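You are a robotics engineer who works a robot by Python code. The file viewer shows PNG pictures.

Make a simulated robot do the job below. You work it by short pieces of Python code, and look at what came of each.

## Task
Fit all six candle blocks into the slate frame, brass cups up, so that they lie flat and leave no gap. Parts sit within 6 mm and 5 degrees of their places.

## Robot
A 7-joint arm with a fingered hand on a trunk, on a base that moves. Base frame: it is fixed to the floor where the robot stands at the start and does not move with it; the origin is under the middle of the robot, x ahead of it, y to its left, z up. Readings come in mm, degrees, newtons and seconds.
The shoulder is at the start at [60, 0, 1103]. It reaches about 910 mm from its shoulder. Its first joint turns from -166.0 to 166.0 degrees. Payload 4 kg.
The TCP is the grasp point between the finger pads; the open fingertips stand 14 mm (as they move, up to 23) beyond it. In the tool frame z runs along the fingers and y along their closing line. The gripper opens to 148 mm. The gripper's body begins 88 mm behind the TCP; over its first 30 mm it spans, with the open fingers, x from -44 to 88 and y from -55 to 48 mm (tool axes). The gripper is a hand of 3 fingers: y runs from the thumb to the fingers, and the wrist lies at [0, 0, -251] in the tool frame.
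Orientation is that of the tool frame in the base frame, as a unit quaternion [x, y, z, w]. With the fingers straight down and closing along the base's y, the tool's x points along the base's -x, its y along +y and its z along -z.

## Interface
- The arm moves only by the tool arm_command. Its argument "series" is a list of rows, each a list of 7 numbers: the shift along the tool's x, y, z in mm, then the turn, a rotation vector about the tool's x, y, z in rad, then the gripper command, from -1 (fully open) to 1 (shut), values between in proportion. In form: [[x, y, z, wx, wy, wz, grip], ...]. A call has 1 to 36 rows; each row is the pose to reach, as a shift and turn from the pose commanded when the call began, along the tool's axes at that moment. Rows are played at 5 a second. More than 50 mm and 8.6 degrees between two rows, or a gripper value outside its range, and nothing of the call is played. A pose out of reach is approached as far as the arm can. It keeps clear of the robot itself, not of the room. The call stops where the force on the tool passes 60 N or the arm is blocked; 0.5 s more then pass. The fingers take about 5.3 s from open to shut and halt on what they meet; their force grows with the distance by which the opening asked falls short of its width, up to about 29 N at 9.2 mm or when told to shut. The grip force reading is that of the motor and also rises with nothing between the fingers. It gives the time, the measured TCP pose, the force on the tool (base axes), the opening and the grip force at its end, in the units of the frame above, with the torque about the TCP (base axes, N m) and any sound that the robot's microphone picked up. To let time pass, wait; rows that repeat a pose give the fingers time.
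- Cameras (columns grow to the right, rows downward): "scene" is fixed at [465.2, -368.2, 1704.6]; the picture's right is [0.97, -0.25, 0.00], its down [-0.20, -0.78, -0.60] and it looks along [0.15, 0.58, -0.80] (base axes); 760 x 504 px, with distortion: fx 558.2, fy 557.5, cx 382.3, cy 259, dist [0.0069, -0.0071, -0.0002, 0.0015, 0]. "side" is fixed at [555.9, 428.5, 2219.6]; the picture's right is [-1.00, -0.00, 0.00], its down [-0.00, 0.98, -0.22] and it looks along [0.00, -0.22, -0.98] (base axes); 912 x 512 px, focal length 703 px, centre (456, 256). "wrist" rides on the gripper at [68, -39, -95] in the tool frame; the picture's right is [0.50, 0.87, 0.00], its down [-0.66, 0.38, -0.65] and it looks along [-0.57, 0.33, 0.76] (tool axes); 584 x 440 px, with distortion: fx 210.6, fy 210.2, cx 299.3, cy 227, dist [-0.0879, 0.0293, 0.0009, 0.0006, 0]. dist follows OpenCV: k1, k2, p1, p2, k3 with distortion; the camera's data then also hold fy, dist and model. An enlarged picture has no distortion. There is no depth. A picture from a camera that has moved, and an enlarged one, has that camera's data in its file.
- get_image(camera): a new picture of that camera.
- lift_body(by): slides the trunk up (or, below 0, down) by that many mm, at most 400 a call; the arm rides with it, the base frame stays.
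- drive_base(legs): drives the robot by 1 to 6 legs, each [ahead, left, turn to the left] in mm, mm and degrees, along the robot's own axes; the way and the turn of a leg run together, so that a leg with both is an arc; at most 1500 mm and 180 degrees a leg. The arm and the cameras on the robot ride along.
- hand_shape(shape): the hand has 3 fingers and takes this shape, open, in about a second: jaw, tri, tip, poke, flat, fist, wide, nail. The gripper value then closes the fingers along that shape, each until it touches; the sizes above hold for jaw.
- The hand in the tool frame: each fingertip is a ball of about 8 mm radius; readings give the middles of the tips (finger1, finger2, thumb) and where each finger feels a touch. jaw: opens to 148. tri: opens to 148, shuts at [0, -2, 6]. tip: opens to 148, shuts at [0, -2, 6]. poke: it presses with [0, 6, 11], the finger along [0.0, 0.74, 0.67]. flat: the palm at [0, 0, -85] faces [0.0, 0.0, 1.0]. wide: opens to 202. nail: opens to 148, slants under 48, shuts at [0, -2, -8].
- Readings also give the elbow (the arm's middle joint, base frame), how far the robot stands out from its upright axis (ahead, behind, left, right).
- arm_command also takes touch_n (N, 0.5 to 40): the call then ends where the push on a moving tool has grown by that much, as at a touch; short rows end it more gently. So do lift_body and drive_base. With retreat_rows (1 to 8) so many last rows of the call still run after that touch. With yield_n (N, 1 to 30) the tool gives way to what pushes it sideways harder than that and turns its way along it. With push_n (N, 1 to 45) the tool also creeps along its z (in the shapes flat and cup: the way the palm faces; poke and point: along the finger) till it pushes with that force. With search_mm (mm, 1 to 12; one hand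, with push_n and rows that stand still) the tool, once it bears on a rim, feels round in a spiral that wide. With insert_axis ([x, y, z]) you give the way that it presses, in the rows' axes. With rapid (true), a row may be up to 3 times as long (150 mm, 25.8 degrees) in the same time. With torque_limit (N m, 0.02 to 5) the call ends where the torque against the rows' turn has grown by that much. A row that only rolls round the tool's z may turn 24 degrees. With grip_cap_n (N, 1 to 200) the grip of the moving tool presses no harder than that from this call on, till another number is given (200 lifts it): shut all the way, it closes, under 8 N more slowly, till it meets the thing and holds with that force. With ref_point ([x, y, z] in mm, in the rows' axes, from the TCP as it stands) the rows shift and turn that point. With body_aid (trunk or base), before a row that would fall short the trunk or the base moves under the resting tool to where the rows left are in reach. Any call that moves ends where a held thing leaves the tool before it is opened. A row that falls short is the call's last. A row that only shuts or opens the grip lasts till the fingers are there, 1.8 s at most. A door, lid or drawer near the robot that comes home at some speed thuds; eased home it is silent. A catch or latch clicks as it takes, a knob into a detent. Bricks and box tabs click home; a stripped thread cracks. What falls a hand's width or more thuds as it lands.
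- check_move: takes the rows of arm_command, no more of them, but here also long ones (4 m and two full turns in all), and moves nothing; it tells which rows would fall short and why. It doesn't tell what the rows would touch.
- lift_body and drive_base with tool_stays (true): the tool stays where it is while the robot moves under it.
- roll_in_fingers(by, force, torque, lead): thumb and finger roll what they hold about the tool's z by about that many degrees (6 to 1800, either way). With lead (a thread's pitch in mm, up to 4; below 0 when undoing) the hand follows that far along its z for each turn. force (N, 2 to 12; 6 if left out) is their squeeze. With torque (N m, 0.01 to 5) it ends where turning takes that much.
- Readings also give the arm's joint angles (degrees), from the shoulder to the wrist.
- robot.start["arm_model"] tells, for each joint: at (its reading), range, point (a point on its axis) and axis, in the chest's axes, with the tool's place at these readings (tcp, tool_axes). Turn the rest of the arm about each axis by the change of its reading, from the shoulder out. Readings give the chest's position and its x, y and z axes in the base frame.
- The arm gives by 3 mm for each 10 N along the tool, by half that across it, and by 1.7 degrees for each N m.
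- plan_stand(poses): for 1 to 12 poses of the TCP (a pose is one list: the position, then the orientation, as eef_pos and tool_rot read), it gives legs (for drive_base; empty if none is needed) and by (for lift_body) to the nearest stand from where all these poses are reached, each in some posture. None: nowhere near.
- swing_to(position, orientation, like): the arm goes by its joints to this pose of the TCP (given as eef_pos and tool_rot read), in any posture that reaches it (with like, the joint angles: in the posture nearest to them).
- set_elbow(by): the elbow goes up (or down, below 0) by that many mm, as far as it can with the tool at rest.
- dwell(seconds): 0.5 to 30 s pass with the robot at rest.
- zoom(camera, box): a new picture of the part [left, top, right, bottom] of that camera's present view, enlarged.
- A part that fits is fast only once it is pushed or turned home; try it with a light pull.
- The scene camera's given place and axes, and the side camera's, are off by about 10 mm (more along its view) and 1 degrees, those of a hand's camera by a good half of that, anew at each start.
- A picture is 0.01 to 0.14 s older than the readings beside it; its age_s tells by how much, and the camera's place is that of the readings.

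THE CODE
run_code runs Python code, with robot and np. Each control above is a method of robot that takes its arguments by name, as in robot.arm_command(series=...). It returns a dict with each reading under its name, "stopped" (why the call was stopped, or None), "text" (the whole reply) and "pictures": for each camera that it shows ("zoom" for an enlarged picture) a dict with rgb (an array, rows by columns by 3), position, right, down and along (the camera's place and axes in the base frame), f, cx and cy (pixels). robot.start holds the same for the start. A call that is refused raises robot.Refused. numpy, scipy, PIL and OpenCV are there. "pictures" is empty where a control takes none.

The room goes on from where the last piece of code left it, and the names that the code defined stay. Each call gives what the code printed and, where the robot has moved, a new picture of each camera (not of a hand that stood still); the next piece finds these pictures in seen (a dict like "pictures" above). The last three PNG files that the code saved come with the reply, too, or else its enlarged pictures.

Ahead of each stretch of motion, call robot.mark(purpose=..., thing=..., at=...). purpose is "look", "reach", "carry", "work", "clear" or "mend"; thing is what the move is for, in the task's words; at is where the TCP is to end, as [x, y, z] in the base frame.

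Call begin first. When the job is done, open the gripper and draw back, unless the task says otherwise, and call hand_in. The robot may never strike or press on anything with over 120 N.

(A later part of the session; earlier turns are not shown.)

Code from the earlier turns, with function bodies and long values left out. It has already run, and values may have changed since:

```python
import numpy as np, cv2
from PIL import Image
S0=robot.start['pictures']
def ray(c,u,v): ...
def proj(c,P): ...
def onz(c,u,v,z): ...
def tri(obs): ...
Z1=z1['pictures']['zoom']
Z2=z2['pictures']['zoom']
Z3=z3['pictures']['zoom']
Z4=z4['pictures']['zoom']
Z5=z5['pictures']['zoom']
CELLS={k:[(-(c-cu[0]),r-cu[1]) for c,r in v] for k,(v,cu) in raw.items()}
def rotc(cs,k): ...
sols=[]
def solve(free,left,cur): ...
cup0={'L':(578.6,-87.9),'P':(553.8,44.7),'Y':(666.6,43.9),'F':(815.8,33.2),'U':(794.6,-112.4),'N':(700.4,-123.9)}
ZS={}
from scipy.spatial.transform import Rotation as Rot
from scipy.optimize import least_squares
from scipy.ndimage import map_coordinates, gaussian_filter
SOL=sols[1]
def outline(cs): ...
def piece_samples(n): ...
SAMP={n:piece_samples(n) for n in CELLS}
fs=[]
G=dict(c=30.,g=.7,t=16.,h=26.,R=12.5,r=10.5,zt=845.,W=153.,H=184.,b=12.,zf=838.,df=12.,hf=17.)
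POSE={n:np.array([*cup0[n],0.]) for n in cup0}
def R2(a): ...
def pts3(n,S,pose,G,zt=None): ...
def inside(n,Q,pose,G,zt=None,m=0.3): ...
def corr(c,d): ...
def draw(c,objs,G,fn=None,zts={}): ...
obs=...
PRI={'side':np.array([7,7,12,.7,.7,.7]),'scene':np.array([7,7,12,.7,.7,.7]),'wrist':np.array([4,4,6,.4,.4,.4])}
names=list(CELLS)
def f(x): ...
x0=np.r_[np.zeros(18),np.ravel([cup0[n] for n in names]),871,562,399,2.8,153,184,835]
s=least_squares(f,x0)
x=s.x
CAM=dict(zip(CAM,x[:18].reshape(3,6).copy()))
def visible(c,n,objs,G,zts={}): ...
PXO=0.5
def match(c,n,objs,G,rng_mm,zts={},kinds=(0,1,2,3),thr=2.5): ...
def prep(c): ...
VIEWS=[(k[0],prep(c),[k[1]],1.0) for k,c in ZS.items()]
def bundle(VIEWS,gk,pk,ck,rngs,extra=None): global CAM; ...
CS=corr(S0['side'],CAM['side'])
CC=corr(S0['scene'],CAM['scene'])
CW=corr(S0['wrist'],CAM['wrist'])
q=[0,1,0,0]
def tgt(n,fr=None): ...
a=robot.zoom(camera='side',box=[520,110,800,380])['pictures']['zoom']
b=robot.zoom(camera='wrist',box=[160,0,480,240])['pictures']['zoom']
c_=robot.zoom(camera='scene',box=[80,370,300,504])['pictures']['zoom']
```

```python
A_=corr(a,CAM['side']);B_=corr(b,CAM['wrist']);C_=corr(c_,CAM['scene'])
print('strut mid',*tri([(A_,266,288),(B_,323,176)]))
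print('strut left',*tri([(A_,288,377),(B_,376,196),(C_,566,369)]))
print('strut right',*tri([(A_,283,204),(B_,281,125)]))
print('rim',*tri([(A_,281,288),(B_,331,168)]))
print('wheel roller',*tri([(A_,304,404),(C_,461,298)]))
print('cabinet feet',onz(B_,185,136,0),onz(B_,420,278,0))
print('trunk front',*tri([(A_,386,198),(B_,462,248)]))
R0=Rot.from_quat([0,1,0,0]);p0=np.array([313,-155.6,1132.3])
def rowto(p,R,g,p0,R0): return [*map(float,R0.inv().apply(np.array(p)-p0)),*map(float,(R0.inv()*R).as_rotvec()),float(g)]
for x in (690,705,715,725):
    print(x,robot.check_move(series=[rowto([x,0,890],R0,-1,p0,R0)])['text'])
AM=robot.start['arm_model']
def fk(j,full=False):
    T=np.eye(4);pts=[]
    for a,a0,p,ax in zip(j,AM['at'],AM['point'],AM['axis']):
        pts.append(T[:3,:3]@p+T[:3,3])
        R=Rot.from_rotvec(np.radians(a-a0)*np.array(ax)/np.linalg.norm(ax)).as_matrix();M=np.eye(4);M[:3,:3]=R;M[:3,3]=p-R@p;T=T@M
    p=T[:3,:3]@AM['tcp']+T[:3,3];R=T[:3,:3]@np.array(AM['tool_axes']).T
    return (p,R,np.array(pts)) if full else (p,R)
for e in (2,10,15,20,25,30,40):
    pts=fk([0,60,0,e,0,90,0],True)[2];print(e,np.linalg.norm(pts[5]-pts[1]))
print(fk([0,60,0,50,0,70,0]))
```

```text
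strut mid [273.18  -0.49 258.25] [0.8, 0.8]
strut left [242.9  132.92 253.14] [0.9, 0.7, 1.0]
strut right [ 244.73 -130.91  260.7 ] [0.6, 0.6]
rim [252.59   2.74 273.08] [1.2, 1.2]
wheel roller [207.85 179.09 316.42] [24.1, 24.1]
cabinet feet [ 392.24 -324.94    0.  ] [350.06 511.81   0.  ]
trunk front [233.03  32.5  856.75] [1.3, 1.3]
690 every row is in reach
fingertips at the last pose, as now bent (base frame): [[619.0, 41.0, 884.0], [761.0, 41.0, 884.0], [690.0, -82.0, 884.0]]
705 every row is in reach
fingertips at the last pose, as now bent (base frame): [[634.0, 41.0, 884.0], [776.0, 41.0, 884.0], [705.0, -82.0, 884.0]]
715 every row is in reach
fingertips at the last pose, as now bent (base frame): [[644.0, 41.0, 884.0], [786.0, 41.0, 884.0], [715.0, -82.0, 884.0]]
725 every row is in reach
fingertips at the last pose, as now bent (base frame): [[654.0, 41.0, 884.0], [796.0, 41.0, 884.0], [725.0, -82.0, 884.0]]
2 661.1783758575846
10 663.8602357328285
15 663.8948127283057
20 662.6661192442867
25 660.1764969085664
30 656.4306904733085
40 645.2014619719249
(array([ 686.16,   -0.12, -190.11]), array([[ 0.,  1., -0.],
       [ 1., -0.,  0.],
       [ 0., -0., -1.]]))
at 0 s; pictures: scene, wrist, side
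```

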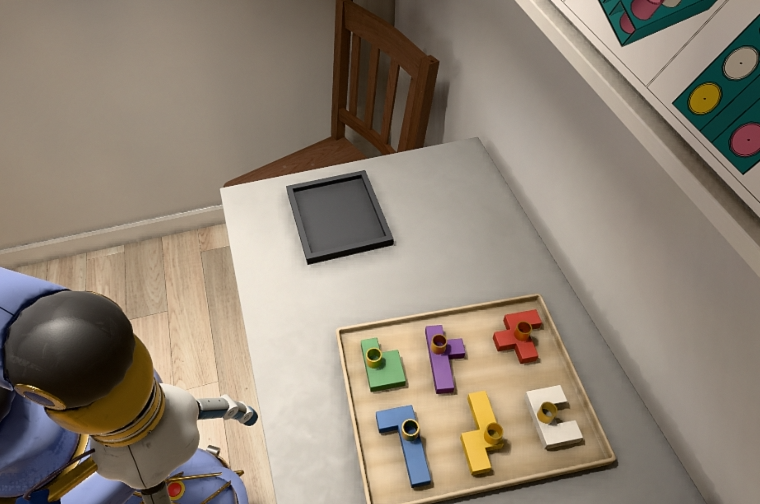

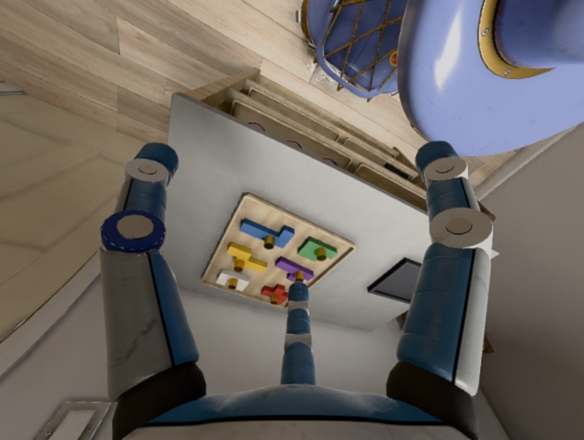

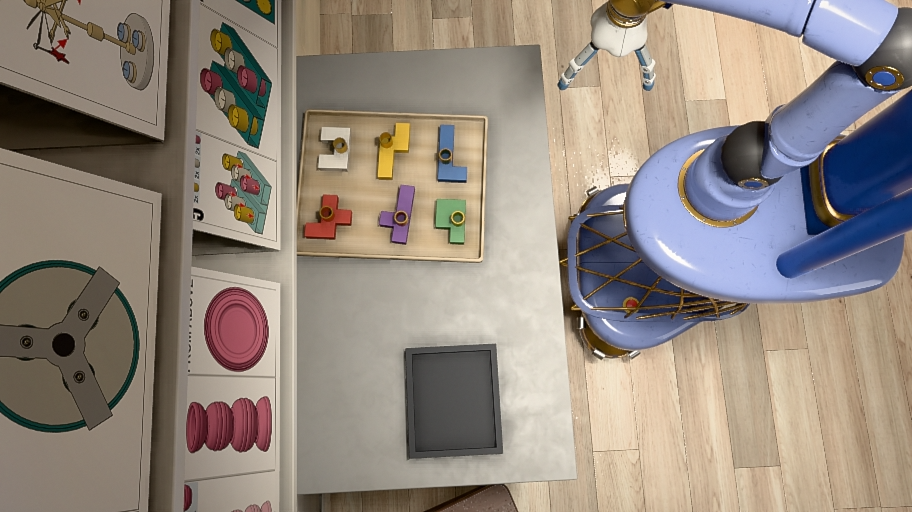

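```python
robot.mark(purpose='reach',thing='blue L candle block',at=[383,-116,1132])
r=robot.drive_base(legs=[[70,40,0]])
print(r['text'])
```

```text
t: 1.2
eef_pos: [382.0, -116.9, 1132.5]
tool_rot: [0.0, 1.0, -0.001, 0.0]
force: [-1.2, 0.2, -0.5]
torque: [0.0, -0.03, -0.03]
width: 147.9
gripper_force: 0.0
shape: jaw
fingertips: [[71.4, 41.1, 6.3], [-71.0, 41.0, 6.3], [-0.1, -82.4, 5.8]]
joint angles: [9.9, -10.8, -18.7, 116.8, -3.6, 73.5, -117.3]
elbow: [98.6, 35.3, 1441.6]
trunk travel left (down, up): [-538.0, 52.0]
robot x, y, heading: [74.1, 40.1, -0.3]
stands out: [395.0, 335.0, 327.0, 300.0]
chest position: [67.6, 39.6, 1103.1]
chest axes: [[1.0, 0.0, 0.001], [0.0, 1.0, 0.0005], [-0.001, -0.0005, 1.0]]
at 1 s; pictures: scene, wrist, side
```

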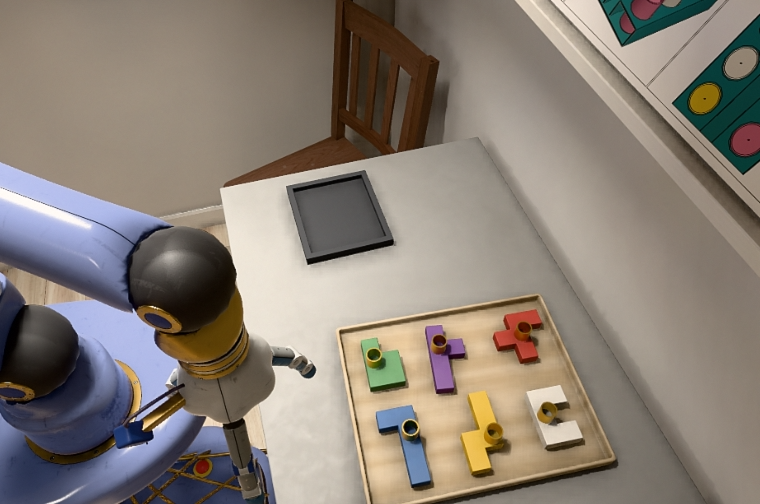

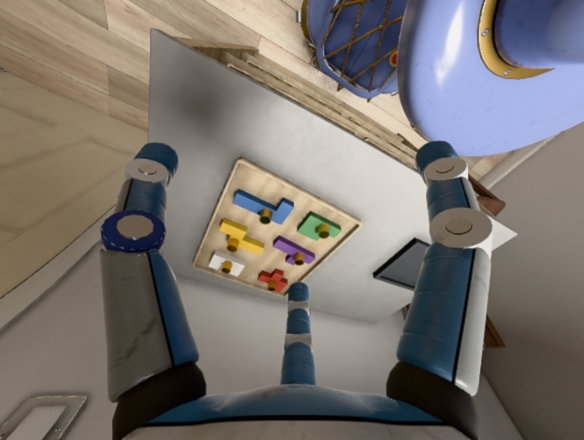

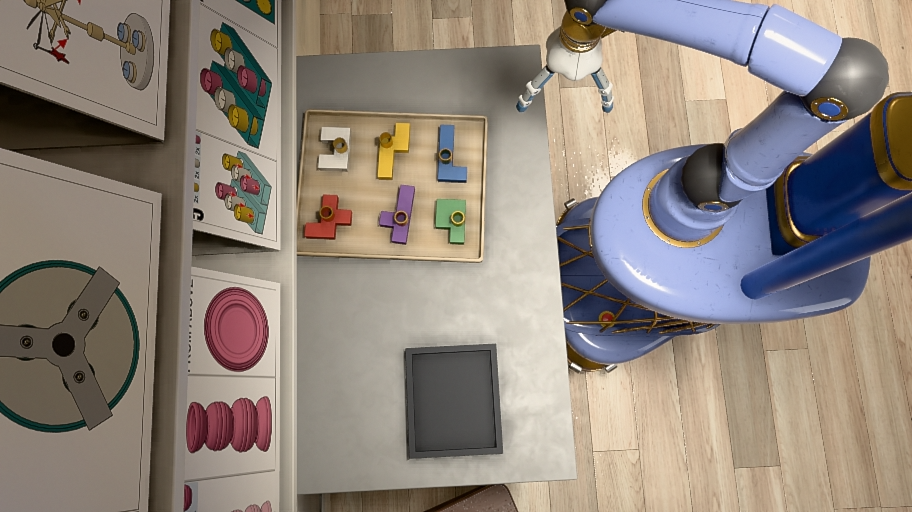

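```python
from scipy.spatial.transform import Slerp
W1=robot.zoom(camera='wrist',box=[180,150,380,300])['pictures']['zoom']
W1f=robot.zoom(camera='wrist',box=[345,225,445,300])['pictures']['zoom']
RD=Rot.from_quat([0,1,0,0])
def Rz(a): return Rot.from_euler('z',a,degrees=True)
def gw(w): return float(np.clip(1-2*w/148,-1,1))
CMD=dict(p=np.array(r['eef_pos'],float),R=RD,g=-1.)
LAST=r
def brief(r):
    R=Rot.from_quat(r['tool_rot'])
    print('t',r['t'],'stop',r['stopped'],'pos',r['eef_pos'],'err',np.array(r['eef_pos'])-CMD['p'],np.degrees((R*CMD['R'].inv()).as_rotvec()),'F',r['force'],'T',r['torque'],'w',r['width'],r['gripper_force'])
    print('  j',r['joint angles'],'elbow',r['elbow'],'chest',r['chest position'],'tips',r['fingertips'])
    ex=[l for l in r['text'].split('\n') if l.split(':')[0] not in robot.start]
    print('  ',ex)
def bez(C,n=400):
    from math import comb
    C=np.array(C,float);m=len(C)-1;t=np.linspace(0,1,n)[:,None]
    return sum(comb(m,i)*t**i*(1-t)**(m-i)*C[i] for i in range(m+1))
def sstep(s,a=0,b=1):
    s=np.clip((s-a)/(b-a),0,1);return s*s*(3-2*s)
def plan(ctrl,R,g,n,rw=(0,1),gwin=(0,.85)):
    B=bez([CMD['p']]+list(ctrl));L=np.r_[0,np.cumsum(np.linalg.norm(np.diff(B,axis=0),axis=1))]+np.arange(len(B))*1e-9
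    sl=Slerp([0,1],Rot.concatenate([CMD['R'],R])) if not callable(R) else R
    out=[]
    for t in np.arange(1,n+1)/n:
        s=sstep(t)*L[-1];p=np.array([np.interp(s,L,B[:,i]) for i in range(3)])
        out.append((p,sl(float(sstep(t,*rw))),CMD['g']+(g-CMD['g'])*float(np.clip((t-gwin[0])/(gwin[1]-gwin[0]),0,1))))
    return out
def rows(poses): return [rowto(p,R,g,CMD['p'],CMD['R']) for p,R,g in poses]
def play(poses,check=True,**kw):
    global LAST
    rs=rows(poses)
    if check:
        t=robot.check_move(series=rs)['text']
        if not t.startswith('every row is in reach'): raise RuntimeError(t)
    r=robot.arm_command(series=rs,**kw);LAST=r
    CMD['p'],CMD['R'],CMD['g']=np.array(poses[-1][0],float),poses[-1][1],poses[-1][2]
    brief(r)
    if r['stopped']: CMD['p']=np.array(r['eef_pos'],float);CMD['R']=Rot.from_quat(r['tool_rot'])
    return r
hov=np.r_[POSE['L'][:2],940]
robot.mark(purpose='reach',thing='blue L candle block',at=[float(v) for v in hov])
r=play(plan([hov+[-20,-4,110],hov],RD,gw(44),18,gwin=(0,.95)))
```

```text
t 5.3 stop None pos [588.6, -79.5, 939.5] err [ 0.42  0.48 -0.5 ] [-0.11  0.    0.  ] F [0.5, 1.2, -0.2] T [-0.02, -0.01, 0.02] w 42.1 0.1
  j [6.3, 31.5, -10.8, 99.4, 7.4, 49.8, -110.3] elbow [335.8, 8.4, 1373.1] chest [69.7, 39.6, 1102.9] tips [[22.7, 13.1, 5.3], [-22.9, 12.9, 5.5], [-0.4, -25.9, 3.8]]
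   ["joints allow a turn about the tool's z of: [320.0, -110.0]"]
at 5 s; pictures: scene, wrist, side, 034_zoom.png, 035_zoom.png
```

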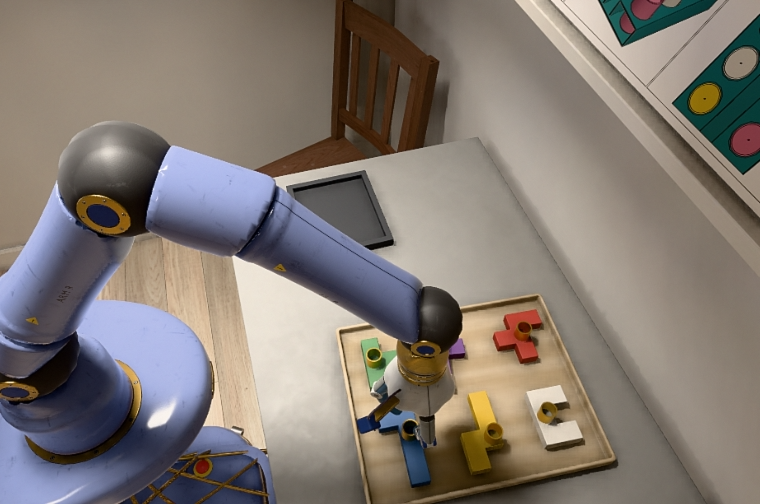

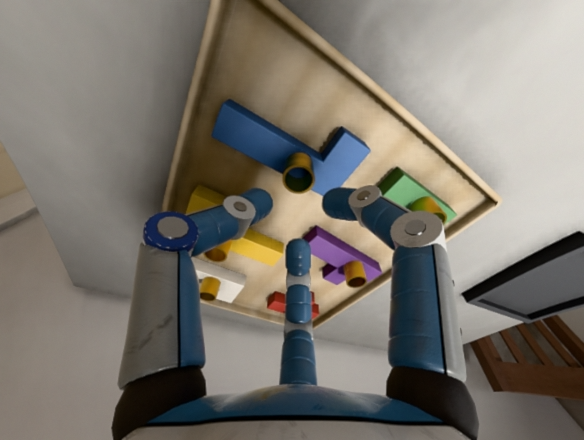

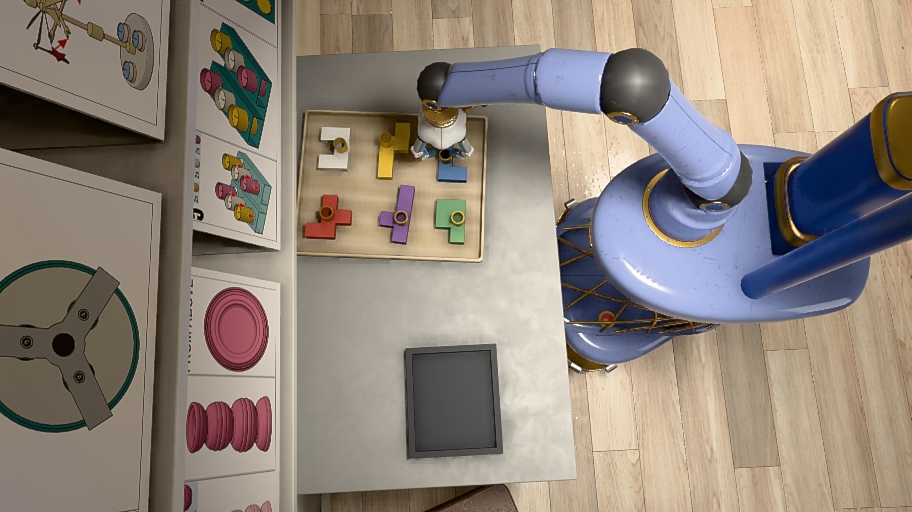

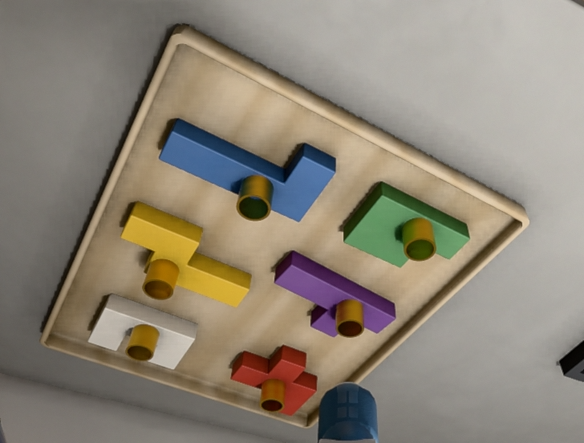

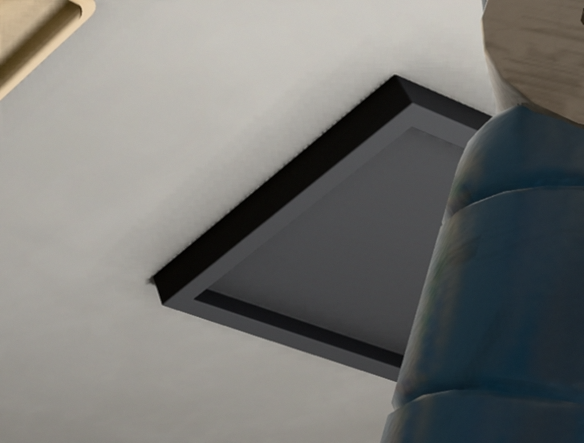

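```python
WR=S0['wrist']
def rawmask(polys):
    m=np.zeros((440,584),np.uint8)
    for p in polys: cv2.fillPoly(m,[np.array(p,np.int32)],1)
    return m>0
BODY=[[(105,440),(115,380),(138,225),(155,205),(185,207),(220,196),(240,188),(258,183),(277,193),(277,212),(255,228),(205,260),(210,385),(385,385),(392,255),(345,222),(320,215),(317,193),(335,183),(370,181),(410,205),(440,210),(450,235),(475,380),(482,440)],[(276,390),(281,245),(290,234),(306,234),(314,245),(321,390)]]
MASK_OPEN=rawmask(BODY)
def addmask(z,raw,M):
    h,w=z['rgb'].shape[:2];u,v=np.meshgrid(np.arange(w)+.5,np.arange(h)+.5)
    D=np.stack([(u-z['cx'])/z['f'],(v-z['cy'])/z['f'],np.ones_like(u)],-1).reshape(-1,3)
    c=dict(WR,position=np.zeros(3),right=np.array([1.,0,0]),down=np.array([0,1.,0]),along=np.array([0,0,1.]))
    uv=np.clip(proj(c,D),0,[583,439]).astype(int);z['mask']=M[uv[:,1],uv[:,0]].reshape(h,w);return prep(z)
def wz(box,M): return addmask(robot.zoom(camera='wrist',box=box)['pictures']['zoom'],None,M)
W2=wz([200,85,390,228],MASK_OPEN);W2b=wz([180,120,470,338],MASK_OPEN);W2f=wz([450,220,584,330],MASK_OPEN)
W1['mask']=np.zeros(W1['rgb'].shape[:2],bool);W1['mask'][378:,312:385]=True
W1f['mask']=np.zeros(W1f['rgb'].shape[:2],np.uint8);cv2.fillPoly(W1f['mask'],[np.array([(470,0),(475,110),(450,140),(370,443),(584,443),(584,0)],np.int32)],1);W1f['mask']=W1f['mask']>0
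prep(W1);prep(W1f)
for c,fn in [(W2,'a.png'),(W2b,'b.png'),(W2f,'c.png')]: draw(corr(c,CAM['wrist']),POSE,G,fn)
print({k:v for k,v in W2.items() if k not in('rgb','sm','mask')})
```

```text
{'position': array([ 520.3, -117.4, 1034.4]), 'right': array([-0.5 ,  0.87,  0.  ]), 'down': array([0.65, 0.38, 0.65]), 'along': array([ 0.57,  0.33, -0.76]), 'f': 614.9, 'cx': 305.9, 'cy': 439.1, 'age_s': 0.022}
at 5 s; pictures: a.png, b.png, c.png
```

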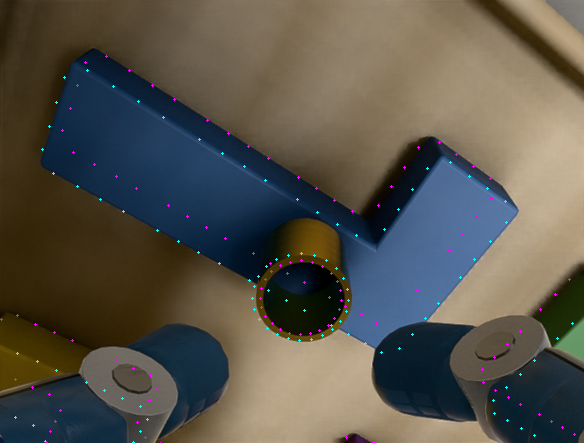

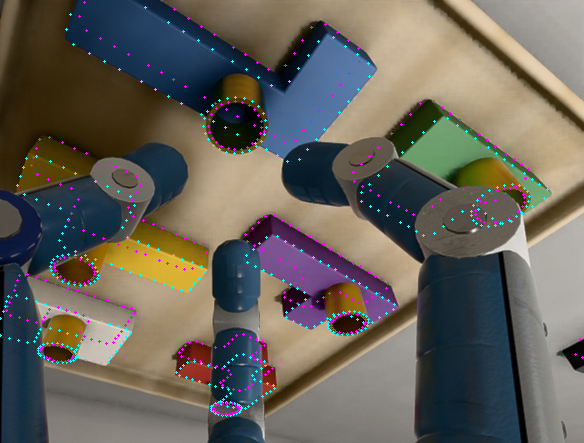

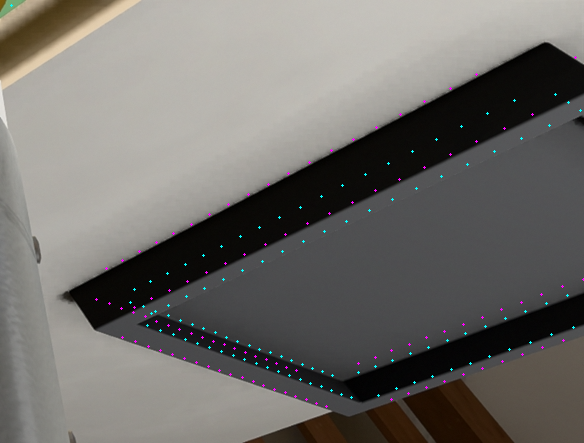

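```python
ST={}
NPRI=np.array([.35,.35,.35,.08,.08,.08])
def camd(k,cam): return cam['wrist']+cam[k] if k.startswith('w_') else cam[k]
def bundle(VIEWS,gk,pk,ck,rngs,extra=None,verbose=True):
    ck=list(ck)
    for k,*_ in VIEWS:
        if k.startswith('w_'):
            CAM.setdefault(k,np.zeros(6));PRI[k]=NPRI
            if k not in ck: ck.append(k)
    for rng in rngs:
        M=[]
        for k,c,ns,w in VIEWS:
            cc=corr(c,camd(k,CAM))
            for n in ns:
                m=match(cc,n,POSE,G,rng)
                if m: M.append((k,c,n,w,*m))
        def un(x):
            g=dict(G);g.update(zip(gk,x[:len(gk)]));i=len(gk)
            p=dict(POSE);p.update(zip(pk,x[i:i+3*len(pk)].reshape(-1,3)));i+=3*len(pk)
            cam=dict(CAM);cam.update(zip(ck,x[i:].reshape(-1,6)));return g,p,cam
        def f(x,split=False):
            g,p,cam=un(x);r=[];cc={}
            for k,c,n,w,S,uv,nn in M:
                if id(c) not in cc: cc[id(c)]=corr(c,camd(k,cam))
                e=((proj(cc[id(c)],pts3(n,S,p[n],g)[0])-uv)*nn).sum(1)
                r.append(e if split else .5*w*np.sign(e)*np.sqrt(np.log1p((e/.7)**2)))
            if split: return r
            for k in ck: r.append(cam[k]/PRI[k])
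            if extra: r.append(extra(g,p,cam))
            return np.concatenate(r)
        x0=np.r_[[G[k] for k in gk],np.ravel([POSE[n] for n in pk]),np.ravel([CAM[k] for k in ck])]
        s=least_squares(f,x0,x_scale='jac',max_nfev=12)
        g,p,cam=un(s.x);G.update(g);POSE.update(p);CAM.update(cam)
    if verbose: print([(m[0],m[2],len(e),round(float(np.median(abs(e))),2)) for m,e in zip(M,f(s.x,True))])
    print({k:round(float(v),2) for k,v in G.items()});print(POSE);print(CAM)
    print('sd',np.sqrt(np.diag(np.linalg.pinv(s.jac.T@s.jac)))[:len(gk)+3*len(pk)+18])
VIEWS=[v for v in VIEWS if v[0]!='wrist']+[('w_0',Z5,names,1.),('w_1',W1,names,1.),('w_1',W1f,['fr'],.7),('w_2',W2,['L'],1.),('w_2',W2b,list('PYNU'),1.),('w_2',W2f,['fr'],.4)]
import time;t0=time.time()
bundle(VIEWS,list(G),list(POSE),['side','scene','wrist'],[2,1.2,.8])
print(time.time()-t0)
def tipsdraw(c,r,fn):
    c=corr(c,CAM['wrist']);im=c['rgb'].copy();R=Rot.from_quat(r['tool_rot'])
    for t in r['fingertips']:
        P=np.array(r['eef_pos'])+R.apply(t);d=P-c['position'];d/=np.linalg.norm(d);e1=np.cross(d,[0,0,1]);e1/=np.linalg.norm(e1);e2=np.cross(d,e1)
        for u,v in proj(c,[P+8*(np.cos(a)*e1+np.sin(a)*e2) for a in np.linspace(0,6.28,30)]): cv2.circle(im,(int(u),int(v)),1,(0,255,0),-1)
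    Image.fromarray(im).save(fn)
Wt=robot.zoom(camera='wrist',box=[225,170,375,283])['pictures']['zoom']
tipsdraw(Wt,LAST,'a.png');draw(corr(W2,camd('w_2',CAM)),POSE,G,'b.png');tipsdraw(S0['wrist'],robot.start,'c.png')
```

```text
[('side', 'L', 90, 0.21), ('side', 'P', 92, 0.17), ('side', 'Y', 80, 0.16), ('side', 'F', 85, 0.15), ('side', 'U', 92, 0.19), ('side', 'N', 82, 0.16), ('scene', 'L', 82, 0.13), ('scene', 'P', 83, 0.16), ('scene', 'Y', 87, 0.17), ('scene', 'F', 113, 0.1), ('scene', 'U', 106, 0.13), ('scene', 'N', 95, 0.14), ('side', 'fr', 76, 0.2), ('scene', 'fr', 171, 0.15), ('w_0', 'U', 89, 0.49), ('w_0', 'N', 99, 0.36), ('w_0', 'L', 103, 0.25), ('w_0', 'F', 86, 0.33), ('w_0', 'Y', 69, 0.16), ('w_0', 'P', 97, 0.26), ('w_1', 'U', 90, 0.49), ('w_1', 'N', 98, 0.28), ('w_1', 'L', 98, 0.23), ('w_1', 'F', 90, 0.24), ('w_1', 'Y', 109, 0.23), ('w_1', 'P', 98, 0.21), ('w_1', 'fr', 114, 0.12), ('w_2', 'L', 98, 0.13), ('w_2', 'P', 19, 0.38), ('w_2', 'Y', 102, 0.25), ('w_2', 'N', 57, 0.19), ('w_2', 'U', 46, 0.41), ('w_2', 'fr', 140, 0.17)]
{'c': 29.83, 'g': 0.72, 't': 18.51, 'h': 24.67, 'R': 12.69, 'r': 10.82, 'zt': 866.38, 'W': 150.64, 'H': 180.61, 'b': 11.59, 'zf': 861.34, 'df': 11.23, 'hf': 18.88}
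{'L': array([587.34, -79.28,  -1.79]), 'P': array([561.41,  50.86,  -1.81]), 'Y': array([672.5 ,  51.25,  -7.44]), 'F': array([818.94,  42.94,  -1.76]), 'U': array([ 799.7 , -100.7 ,   -1.72]), 'N': array([ 707.74, -112.81,   -1.71]), 'fr': array([566.32, 399.39,   3.53])}
{'side': array([-1.5 ,  2.76,  8.25,  0.09, -0.29, -0.48]), 'scene': array([ 1.34,  0.59,  1.97,  1.02,  0.03, -0.92]), 'wrist': array([-0.07,  0.17, -4.15, -0.34,  0.  ,  0.2 ]), 'w_0': array([-0.1 ,  0.25,  0.09, -0.08, -0.06,  0.02]), 'w_1': array([ 0.22, -0.27, -0.16,  0.03,  0.06,  0.02]), 'w_2': array([-0.11,  0.02,  0.06,  0.04,  0.  , -0.03])}
sd [0.06 0.04 0.13 0.09 0.04 0.03 4.27 0.34 0.41 0.11 4.3  0.21 0.2  3.46 3.36 0.16 3.46 3.37 0.2  3.48 3.39 0.17 3.53 3.45 0.18 3.51 3.44 0.18 3.49 3.4  0.16
 3.61 3.48 0.15 4.04 3.81 4.49 0.07 0.1  0.13 3.48 3.35 4.43 0.05 0.09 0.11 3.19 3.29 4.46 0.06 0.09 0.11]
3.9574482440948486
at 5 s; pictures: a.png, b.png, c.png
```

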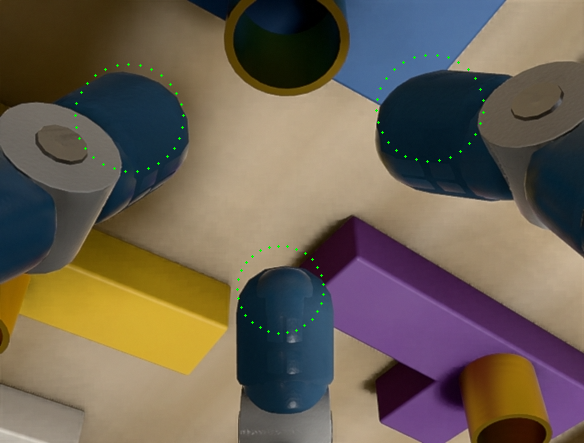

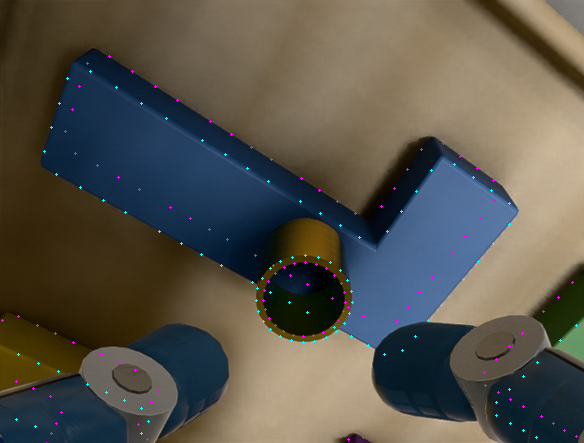

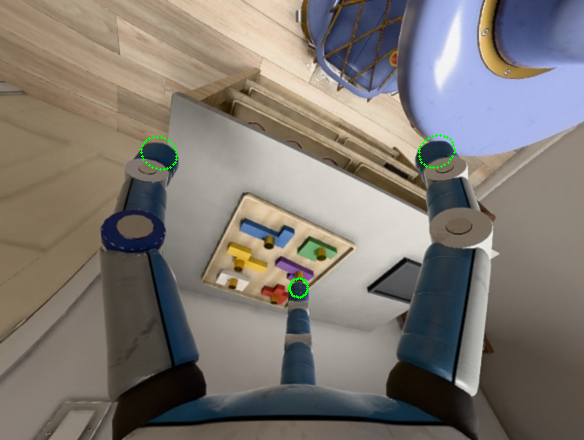

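```python
ex1=lambda g,p,cam:(cam['wrist'][:3]-[0,-2.6,-3])/[.7,1,1.5]
bundle(VIEWS,list(G),list(POSE),['side','scene','wrist'],[.8],extra=ex1,verbose=False)
gp=np.r_[POSE['L'][:2],G['zt']+20.5]
robot.mark(purpose='reach',thing='blue L candle block',at=[float(v) for v in gp])
r=play(plan([gp+[0,0,30],gp],RD,gw(44),7),touch_n=6)
W3=wz([170,90,430,286],MASK_OPEN)
draw(corr(W3,CAM['wrist']),POSE,G,'b.png');
```

```text
{'c': 29.84, 'g': 0.72, 't': 18.51, 'h': 24.67, 'R': 12.69, 'r': 10.82, 'zt': 863.87, 'W': 150.67, 'H': 180.64, 'b': 11.59, 'zf': 858.82, 'df': 11.23, 'hf': 18.88}
{'L': array([586.28, -79.82,  -1.79]), 'P': array([560.36,  50.34,  -1.81]), 'Y': array([671.46,  50.73,  -7.44]), 'F': array([817.93,  42.42,  -1.76]), 'U': array([ 798.68, -101.24,   -1.72]), 'N': array([ 706.71, -113.36,   -1.71]), 'fr': array([565.27, 398.94,   3.53])}
{'side': array([-0.55,  2.81, 10.56,  0.09, -0.29, -0.48]), 'scene': array([ 0.44,  2.66,  3.38,  1.02,  0.03, -0.92]), 'wrist': array([-0.  , -2.37, -3.08, -0.34, -0.  ,  0.2 ]), 'w_0': array([-0.1 ,  0.25,  0.09, -0.08, -0.06,  0.02]), 'w_1': array([ 0.22, -0.27, -0.17,  0.03,  0.06,  0.02]), 'w_2': array([-0.12,  0.03,  0.07,  0.04, -0.  , -0.03])}
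sd [0.06 0.04 0.13 0.09 0.04 0.03 1.37 0.33 0.41 0.11 1.41 0.22 0.2  1.16 0.95 0.16 1.22 0.99 0.2  1.28 1.09 0.17 1.41 1.27 0.18 1.32 1.21 0.18 1.24 1.08 0.16
 1.68 1.36 0.15 2.82 2.09 2.59 0.07 0.1  0.13 1.32 1.27 1.72 0.05 0.09 0.11 0.68 0.96 1.42 0.06 0.09 0.11]
t 8.0 stop None pos [586.3, -78.5, 883.8] err [ 0.02  1.32 -0.57] [-0.11  0.    0.  ] F [0.4, 0.1, 0.1] T [0.03, 0.0, -0.03] w 44.7 0.0
  j [7.5, 36.8, -9.3, 101.8, 8.3, 42.0, -111.1] elbow [360.5, 4.4, 1350.5] chest [69.7, 39.6, 1102.9] tips [[25.0, 14.9, 6.2], [-26.0, 13.9, 5.6], [0.2, -29.4, 5.9]]
   ["joints allow a turn about the tool's z of: [320.0, -110.0]"]
at 8 s; pictures: scene, wrist, side, b.png
```

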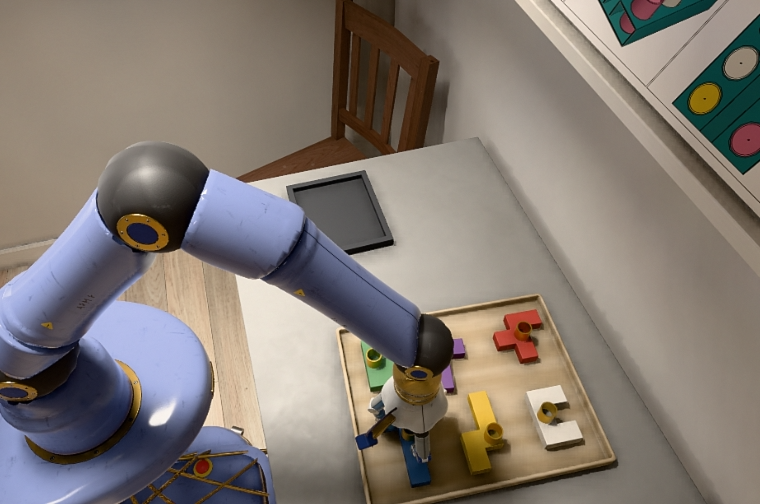

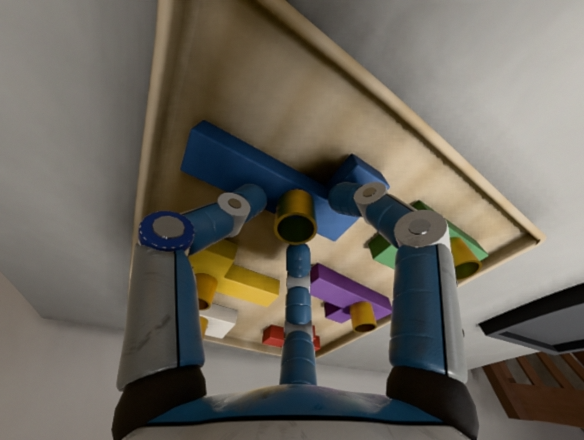

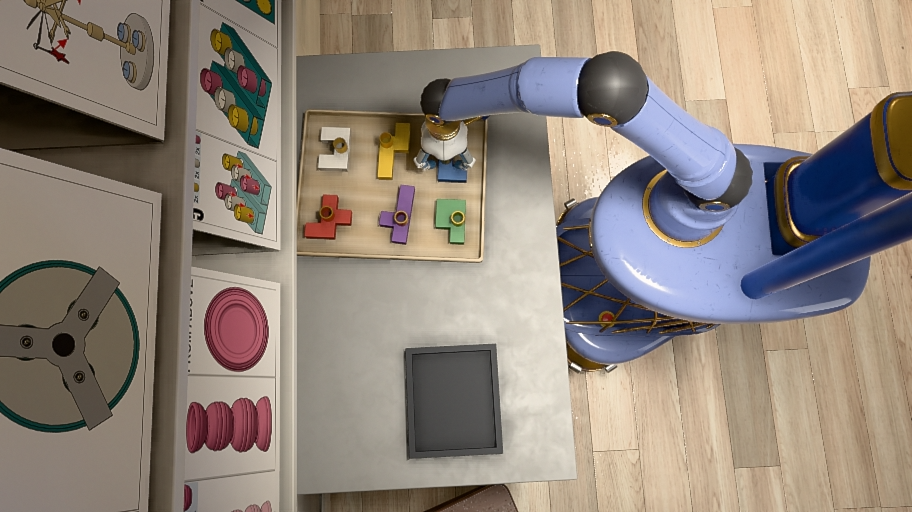

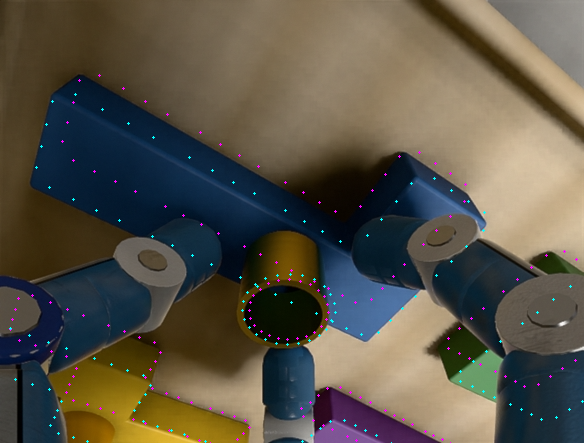

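```python
VIEWS.append(('w_3',W3,['L'],1.))
bundle(VIEWS,list(G),list(POSE),['side','scene','wrist'],[1.5,.8],extra=ex1,verbose=False)
Wt=robot.zoom(camera='wrist',box=[225,170,375,283])['pictures']['zoom']
tipsdraw(Wt,LAST,'a.png')
CT=np.array([68,-39,-95.])
B0=np.stack([WR['right'],WR['down'],WR['along']],1)
print(Rot.from_quat(robot.start['tool_rot']).inv().as_matrix()@B0*1000, Rot.from_quat(robot.start['tool_rot']).inv().apply(WR['position']-robot.start['eef_pos']))
for c in (LAST['pictures'].get('wrist'),Wt):
    if c: 
        Rl=Rot.from_quat(LAST['tool_rot']);print(Rl.inv().as_matrix()@np.stack([c['right'],c['down'],c['along']],1)*1000,Rl.inv().apply(c['position']-LAST['eef_pos']))
```

```text
{'c': 29.84, 'g': 0.72, 't': 18.49, 'h': 24.66, 'R': 12.69, 'r': 10.82, 'zt': 864.04, 'W': 150.65, 'H': 180.62, 'b': 11.59, 'zf': 858.99, 'df': 11.23, 'hf': 18.88}
{'L': array([586.35, -80.  ,  -1.81]), 'P': array([560.52,  50.16,  -1.84]), 'Y': array([671.61,  50.48,  -7.48]), 'F': array([818.05,  42.07,  -1.8 ]), 'U': array([ 798.7 , -101.56,   -1.76]), 'N': array([ 706.74, -113.62,   -1.75]), 'fr': array([565.67, 398.71,   3.49])}
{'side': array([-1.08,  2.65, 10.62,  0.09, -0.28, -0.45]), 'scene': array([ 0.28,  2.76,  3.3 ,  1.02,  0.06, -0.89]), 'wrist': array([ 0.  , -2.37, -3.08, -0.34, -0.02,  0.24]), 'w_0': array([-0.11,  0.28,  0.09, -0.08, -0.06,  0.02]), 'w_1': array([ 0.2 , -0.24, -0.17,  0.02,  0.05,  0.01]), 'w_2': array([-0.25,  0.07, -0.01,  0.03, -0.01, -0.04]), 'w_3': array([ 0.17, -0.1 ,  0.08,  0.02,  0.02,  0.02])}
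sd [0.06 0.04 0.12 0.09 0.03 0.03 1.32 0.31 0.39 0.11 1.36 0.21 0.2  1.13 0.91 0.15 1.18 0.95 0.19 1.23 1.02 0.17 1.33 1.17 0.17 1.26 1.11 0.17 1.19 1.01 0.16
 1.58 1.27 0.14 2.76 2.06 2.45 0.07 0.1  0.12 1.3  1.25 1.67 0.05 0.08 0.1  0.68 0.96 1.42 0.06 0.08 0.1 ]
[[ 501.7  -655.2  -564.7 ]
 [ 865.1   377.89  329.91]
 [  -2.73 -654.06  756.44]] [ 67.8  -38.99 -94.32]
[[ 500.7  -655.2  -565.6 ]
 [ 865.7   377.09  329.41]
 [  -2.43 -654.56  756.04]] [ 66.6  -39.29 -95.72]
at 8 s; pictures: a.png
```

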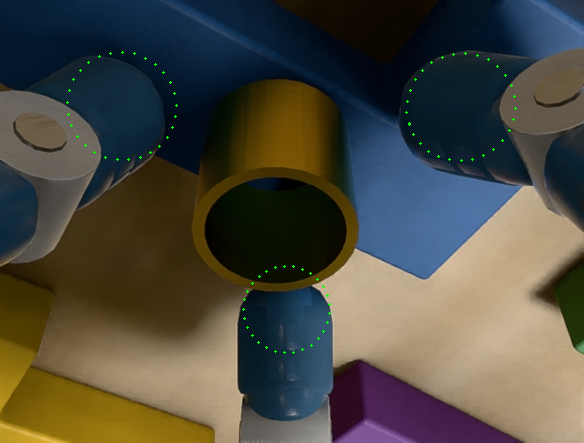

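```python
CMD['p']=CMD['p']+[.7,.9,0]
CT=np.array([67.55,-39,-95.]);BT=np.array([[.5,-.6552,-.5663],[.866,.3783,.327],[0,-.6539,.7566]]);U_,_,V_=np.linalg.svd(BT);BT=U_@V_
def toolof(c):
    B=np.stack([c['right'],c['down'],c['along']],1);R=Rot.from_matrix(B@BT.T);return c['position']-R.apply(CT),R
print(toolof(W3)[0],toolof(W2)[0],toolof(W1)[0])
gp=np.r_[POSE['L'][:2],G['zt']+20.5]
robot.mark(purpose='reach',thing='blue L candle block',at=[float(v) for v in gp])
r=play([(gp,RD,gw(38)),(gp,RD,gw(32)),(gp,RD,1.)],grip_cap_n=15)
W4=wz([170,90,430,286],MASK_OPEN);print(toolof(W4)[0])
draw(corr(W4,CAM['wrist']),POSE,G,'b.png');
```

```text
[587.17 -78.49 884.59] [587.9  -78.28 939.49] [ 381.97 -116.31 1131.98]
t 9.5 stop None pos [586.2, -79.1, 884.0] err [-0.15  0.9  -0.54] [-0.11  0.    0.  ] F [0.4, -0.3, -0.8] T [-0.02, 0.01, -0.01] w 30.2 15.2
  j [7.6, 36.8, -9.3, 101.8, 8.3, 42.0, -111.2] elbow [355.9, -0.4, 1351.0] chest [69.7, 39.6, 1102.9] tips [[14.6, 8.9, 2.7], [-15.4, 8.2, 3.2], [0.2, -18.8, 3.7]]
   ['mean force: [-0.11, 0.37, 0.2]', 'touch: [[10.4, 5.6, 3.8], [-10.4, 5.6, 2.6], [0.5, -12.7, 4.2]]', "joints allow a turn about the tool's z of: [320.0, -110.0]"]
[586.05 -80.31 884.4 ]
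at 10 s; pictures: scene, wrist, side, b.png
```

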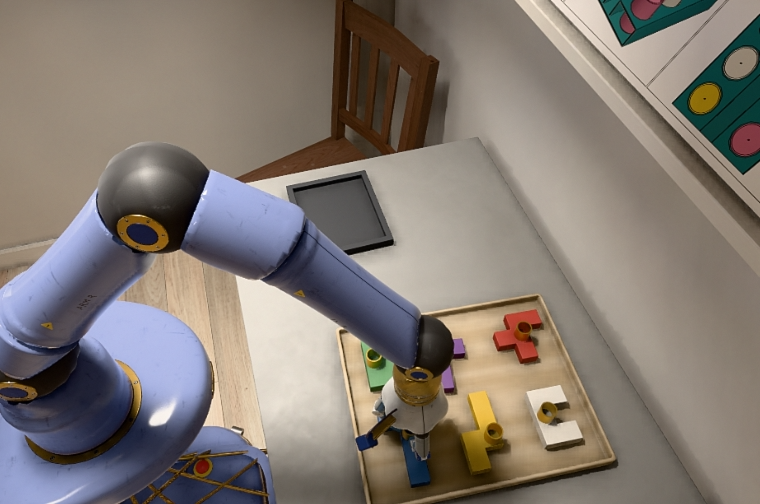

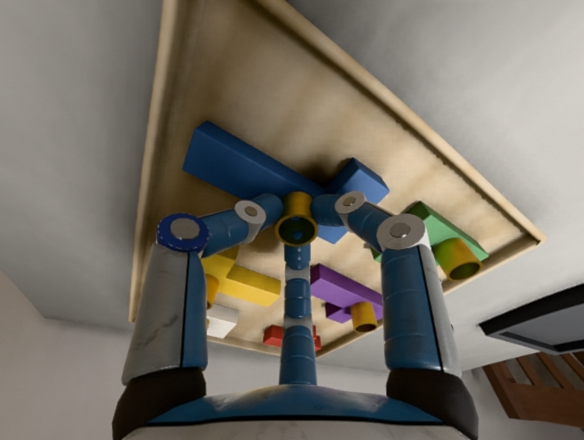

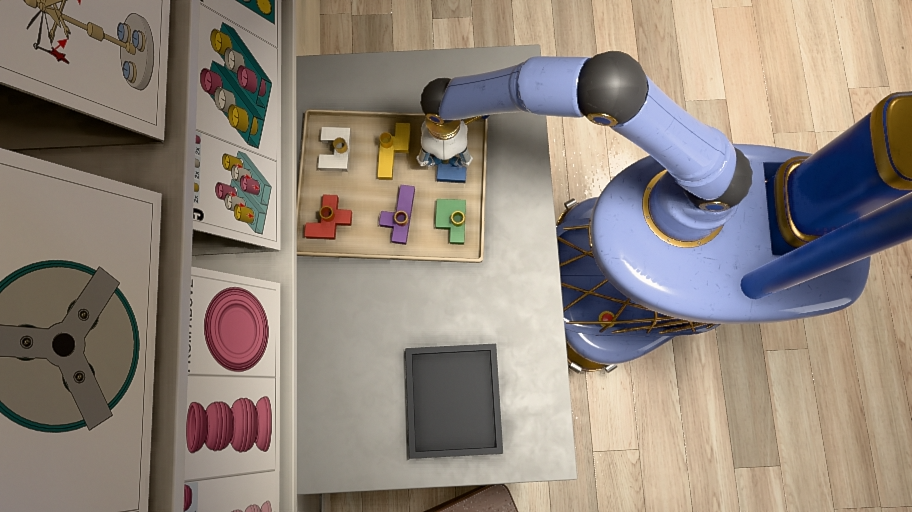

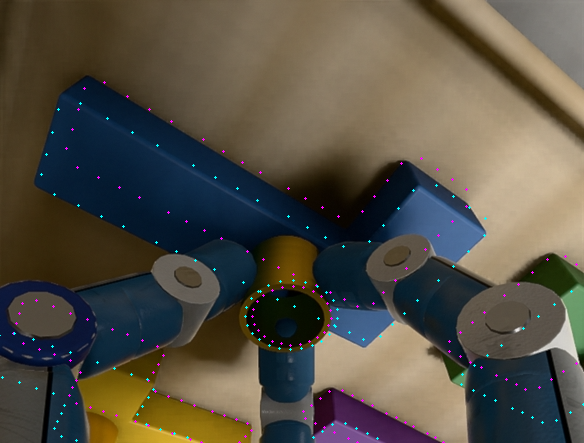

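```python
MASK_HOLD=rawmask([[(105,440),(118,380),(152,225),(168,209),(198,211),(232,201),(245,196),(268,190),(284,196),(287,212),(274,220),(262,236),(215,260),(210,385),(385,385),(379,252),(338,229),(321,224),(308,210),(310,195),(325,189),(358,187),(392,210),(420,211),(438,245),(475,380),(482,440)],[(276,390),(281,249),(314,249),(321,390)]])
def T4(p,R):
    T=np.eye(4);T[:3,:3]=R.as_matrix();T[:3,3]=p;return T
def camin(c,T):
    o=dict(c);Ri=T[:3,:3].T;o['position']=Ri@(c['position']-T[:3,3])
    for k in('right','down','along'): o[k]=Ri@c[k]
    return o
def dT(T,x):
    T2=T.copy();T2[:3,:3]=Rot.from_rotvec(np.radians(x[3:6])).as_matrix()@T[:3,:3];T2[:3,3]=T[:3,3]+x[:3];return T2
def show(T):
    e=Rot.from_matrix(T[:3,:3]).as_euler('zyx',degrees=True);return np.r_[T[:3,3],e[0],e[2],e[1]]  # x y z yaw tiltx tilty
O3=np.zeros(3)
def G0(): return dict(G,zt=0.,zf=0.)
def occl(c,P,others):
    D=c['position']-P;D/=np.linalg.norm(D,axis=1)[:,None]
    Q=P[:,None]+D[:,None]*np.arange(1.5,130,1.)[None,:,None];bad=np.zeros(len(P),bool)
    for m,T in others.items():
        q=(Q-T[:3,3])@T[:3,:3]
        if m=='fr': bad|=inside(m,q,O3,G0()).any(1);continue
        z=q[...,2];e=1.0
        rr=(np.hypot(q[...,0],q[...,1])<G['R']+1.5)&(z<G['h']+1)&(z>0)
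        for x,y in CELLS[m]: rr|=(abs(q[...,0]-x*G['c'])<G['c']/2+e)&(abs(q[...,1]-y*G['c'])<G['c']/2+e)&(z<.3)&(z>-G['t']-e)
        bad|=rr.any(1)
    return bad
def locate(cs,n,T,others={},rngs=(3,2,1.2,.7,.6),pri=(50,50,50,20,20,20),kinds=(0,1,2,3),verbose=True):
    g=G0();x=np.zeros(6)
    for rng in rngs:
        M=[];Tc=dT(T,x)
        for c in cs:
            m=match(camin(c,Tc),n,{n:O3},g,rng,kinds=kinds if (rng<1.3 or n=='fr') else [k for k in kinds if k<2],thr=1.2)
            if m is None: continue
            P=pts3(n,m[0],O3,g)[0];ok=~occl(c,P@Tc[:3,:3].T+Tc[:3,3],others)
            if ok.any(): M.append((c,P[ok],m[1][ok],m[2][ok]))
        sc=max(.7,rng*.8)
        def f(x,raw=False):
            Tc=dT(T,x);e=np.concatenate([((proj(c,P@Tc[:3,:3].T+Tc[:3,3])-uv)*nn).sum(1) for c,P,uv,nn in M])
            return e if raw else np.r_[np.sign(e)*np.sqrt(np.log1p((e/sc)**2)),x/np.array(pri)]
        s=least_squares(f,x,x_scale='jac');x=s.x
    e=f(x,True);Tc=dT(T,x)
    if verbose: print(n,show(Tc),'n',len(e),'med',round(float(np.median(abs(e))),2),'in',round(float((abs(e)<1).mean()),2),'sd',np.sqrt(np.diag(np.linalg.inv(s.jac.T@s.jac))))
    return Tc
def over(c,Ts,fn):
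    im=c['rgb'].copy()
    im=(255*(im/255.)**.7).astype(np.uint8)
    for n,T in Ts.items():
        cc=camin(c,T);ok=visible(cc,n,{n:O3},G0());P=pts3(n,SAMP[n][ok],O3,G0())[0]@T[:3,:3].T+T[:3,3]
        if len(P)==0: continue
        P=P[~occl(c,P,{m:t for m,t in Ts.items() if m!=n})]
        for u,v in proj(c,P): cv2.circle(im,(int(u),int(v)),1,(0,255,255),-1)
    Image.fromarray(im).save(fn)
def cw(c): return corr(c,CAM['wrist'])
TT={n:T4([*POSE[n][:2],G['zt']],Rz(POSE[n][2])) for n in names};TT['fr']=T4([*POSE['fr'][:2],G['zf']],Rz(POSE['fr'][2]))
def Tseat(n,Tf,adj=(0,0,0)):
    k,o=SOL[n];return Tf@T4([*((np.array(o)-[2,2.5])*G['c']+adj[:2]),G['t']-G['df']],Rz(90*k+adj[2]))
def Tcmd(): return T4(CMD['p'],CMD['R'])
def pR(T): return T[:3,3].copy(),Rot.from_matrix(T[:3,:3])
addmask(W4,None,MASK_HOLD)
Tp=locate([cw(W4)],'L',TT['L']);over(cw(W4),{'L':Tp},'a.png')
Th=np.linalg.inv(T4(*toolof(W4)))@Tp;print('in hand',Th[:3,3])
p,R=pR(Tseat('L',TT['fr'])@np.linalg.inv(Th));print(p,(R*RD.inv()).as_euler('zyx',degrees=True))
p0=CMD['p'];hv=p+[0,0,26]
ps=plan([p0+[0,0,60],p0+[0,0,100],p0+[0,10,110],hv+[0,-10,75],hv+[0,0,50],hv],R,1.,22,rw=(.2,.9))
print(np.array([q[0] for q in ps]));print(robot.check_move(series=rows(ps))['text'])
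```

```text
L [589.06 -81.46 864.32  -2.58   1.49   2.33] n 70 med 0.48 in 0.76 sd [0.14 0.07 0.19 0.18 0.19 0.14]
in hand [-3.02 -1.16 20.07]
[601.26 330.05 886.15] [-83.95   1.22  -2.46]
[[586.35 -80.   887.55]
 [586.35 -79.98 896.2 ]
 [586.36 -79.76 909.91]
 [586.41 -77.95 928.03]
 [586.72 -69.12 948.13]
 [587.44 -48.62 962.97]
 [588.42 -21.59 971.41]
 [589.52   8.62 976.24]
 [590.71  40.81 978.89]
 [591.93  74.22 979.99]
 [593.19 108.21 979.88]
 [594.44 142.18 978.71]
 [595.67 175.54 976.58]
 [596.85 207.7  973.48]
 [597.97 238.03 969.37]
 [598.99 265.88 964.08]
 [599.88 290.49 957.28]
 [600.6  310.73 948.32]
 [601.08 324.33 936.41]
 [601.24 329.34 923.77]
 [601.26 330.03 915.16]
 [601.26 330.05 912.15]]
every row is in reach
fingertips at the last pose, as now bent (base frame): [[608.0, 346.0, 908.0], [610.0, 316.0, 909.0], [582.0, 328.0, 908.0]]
at 10 s; pictures: scene, wrist, side, a.png
```

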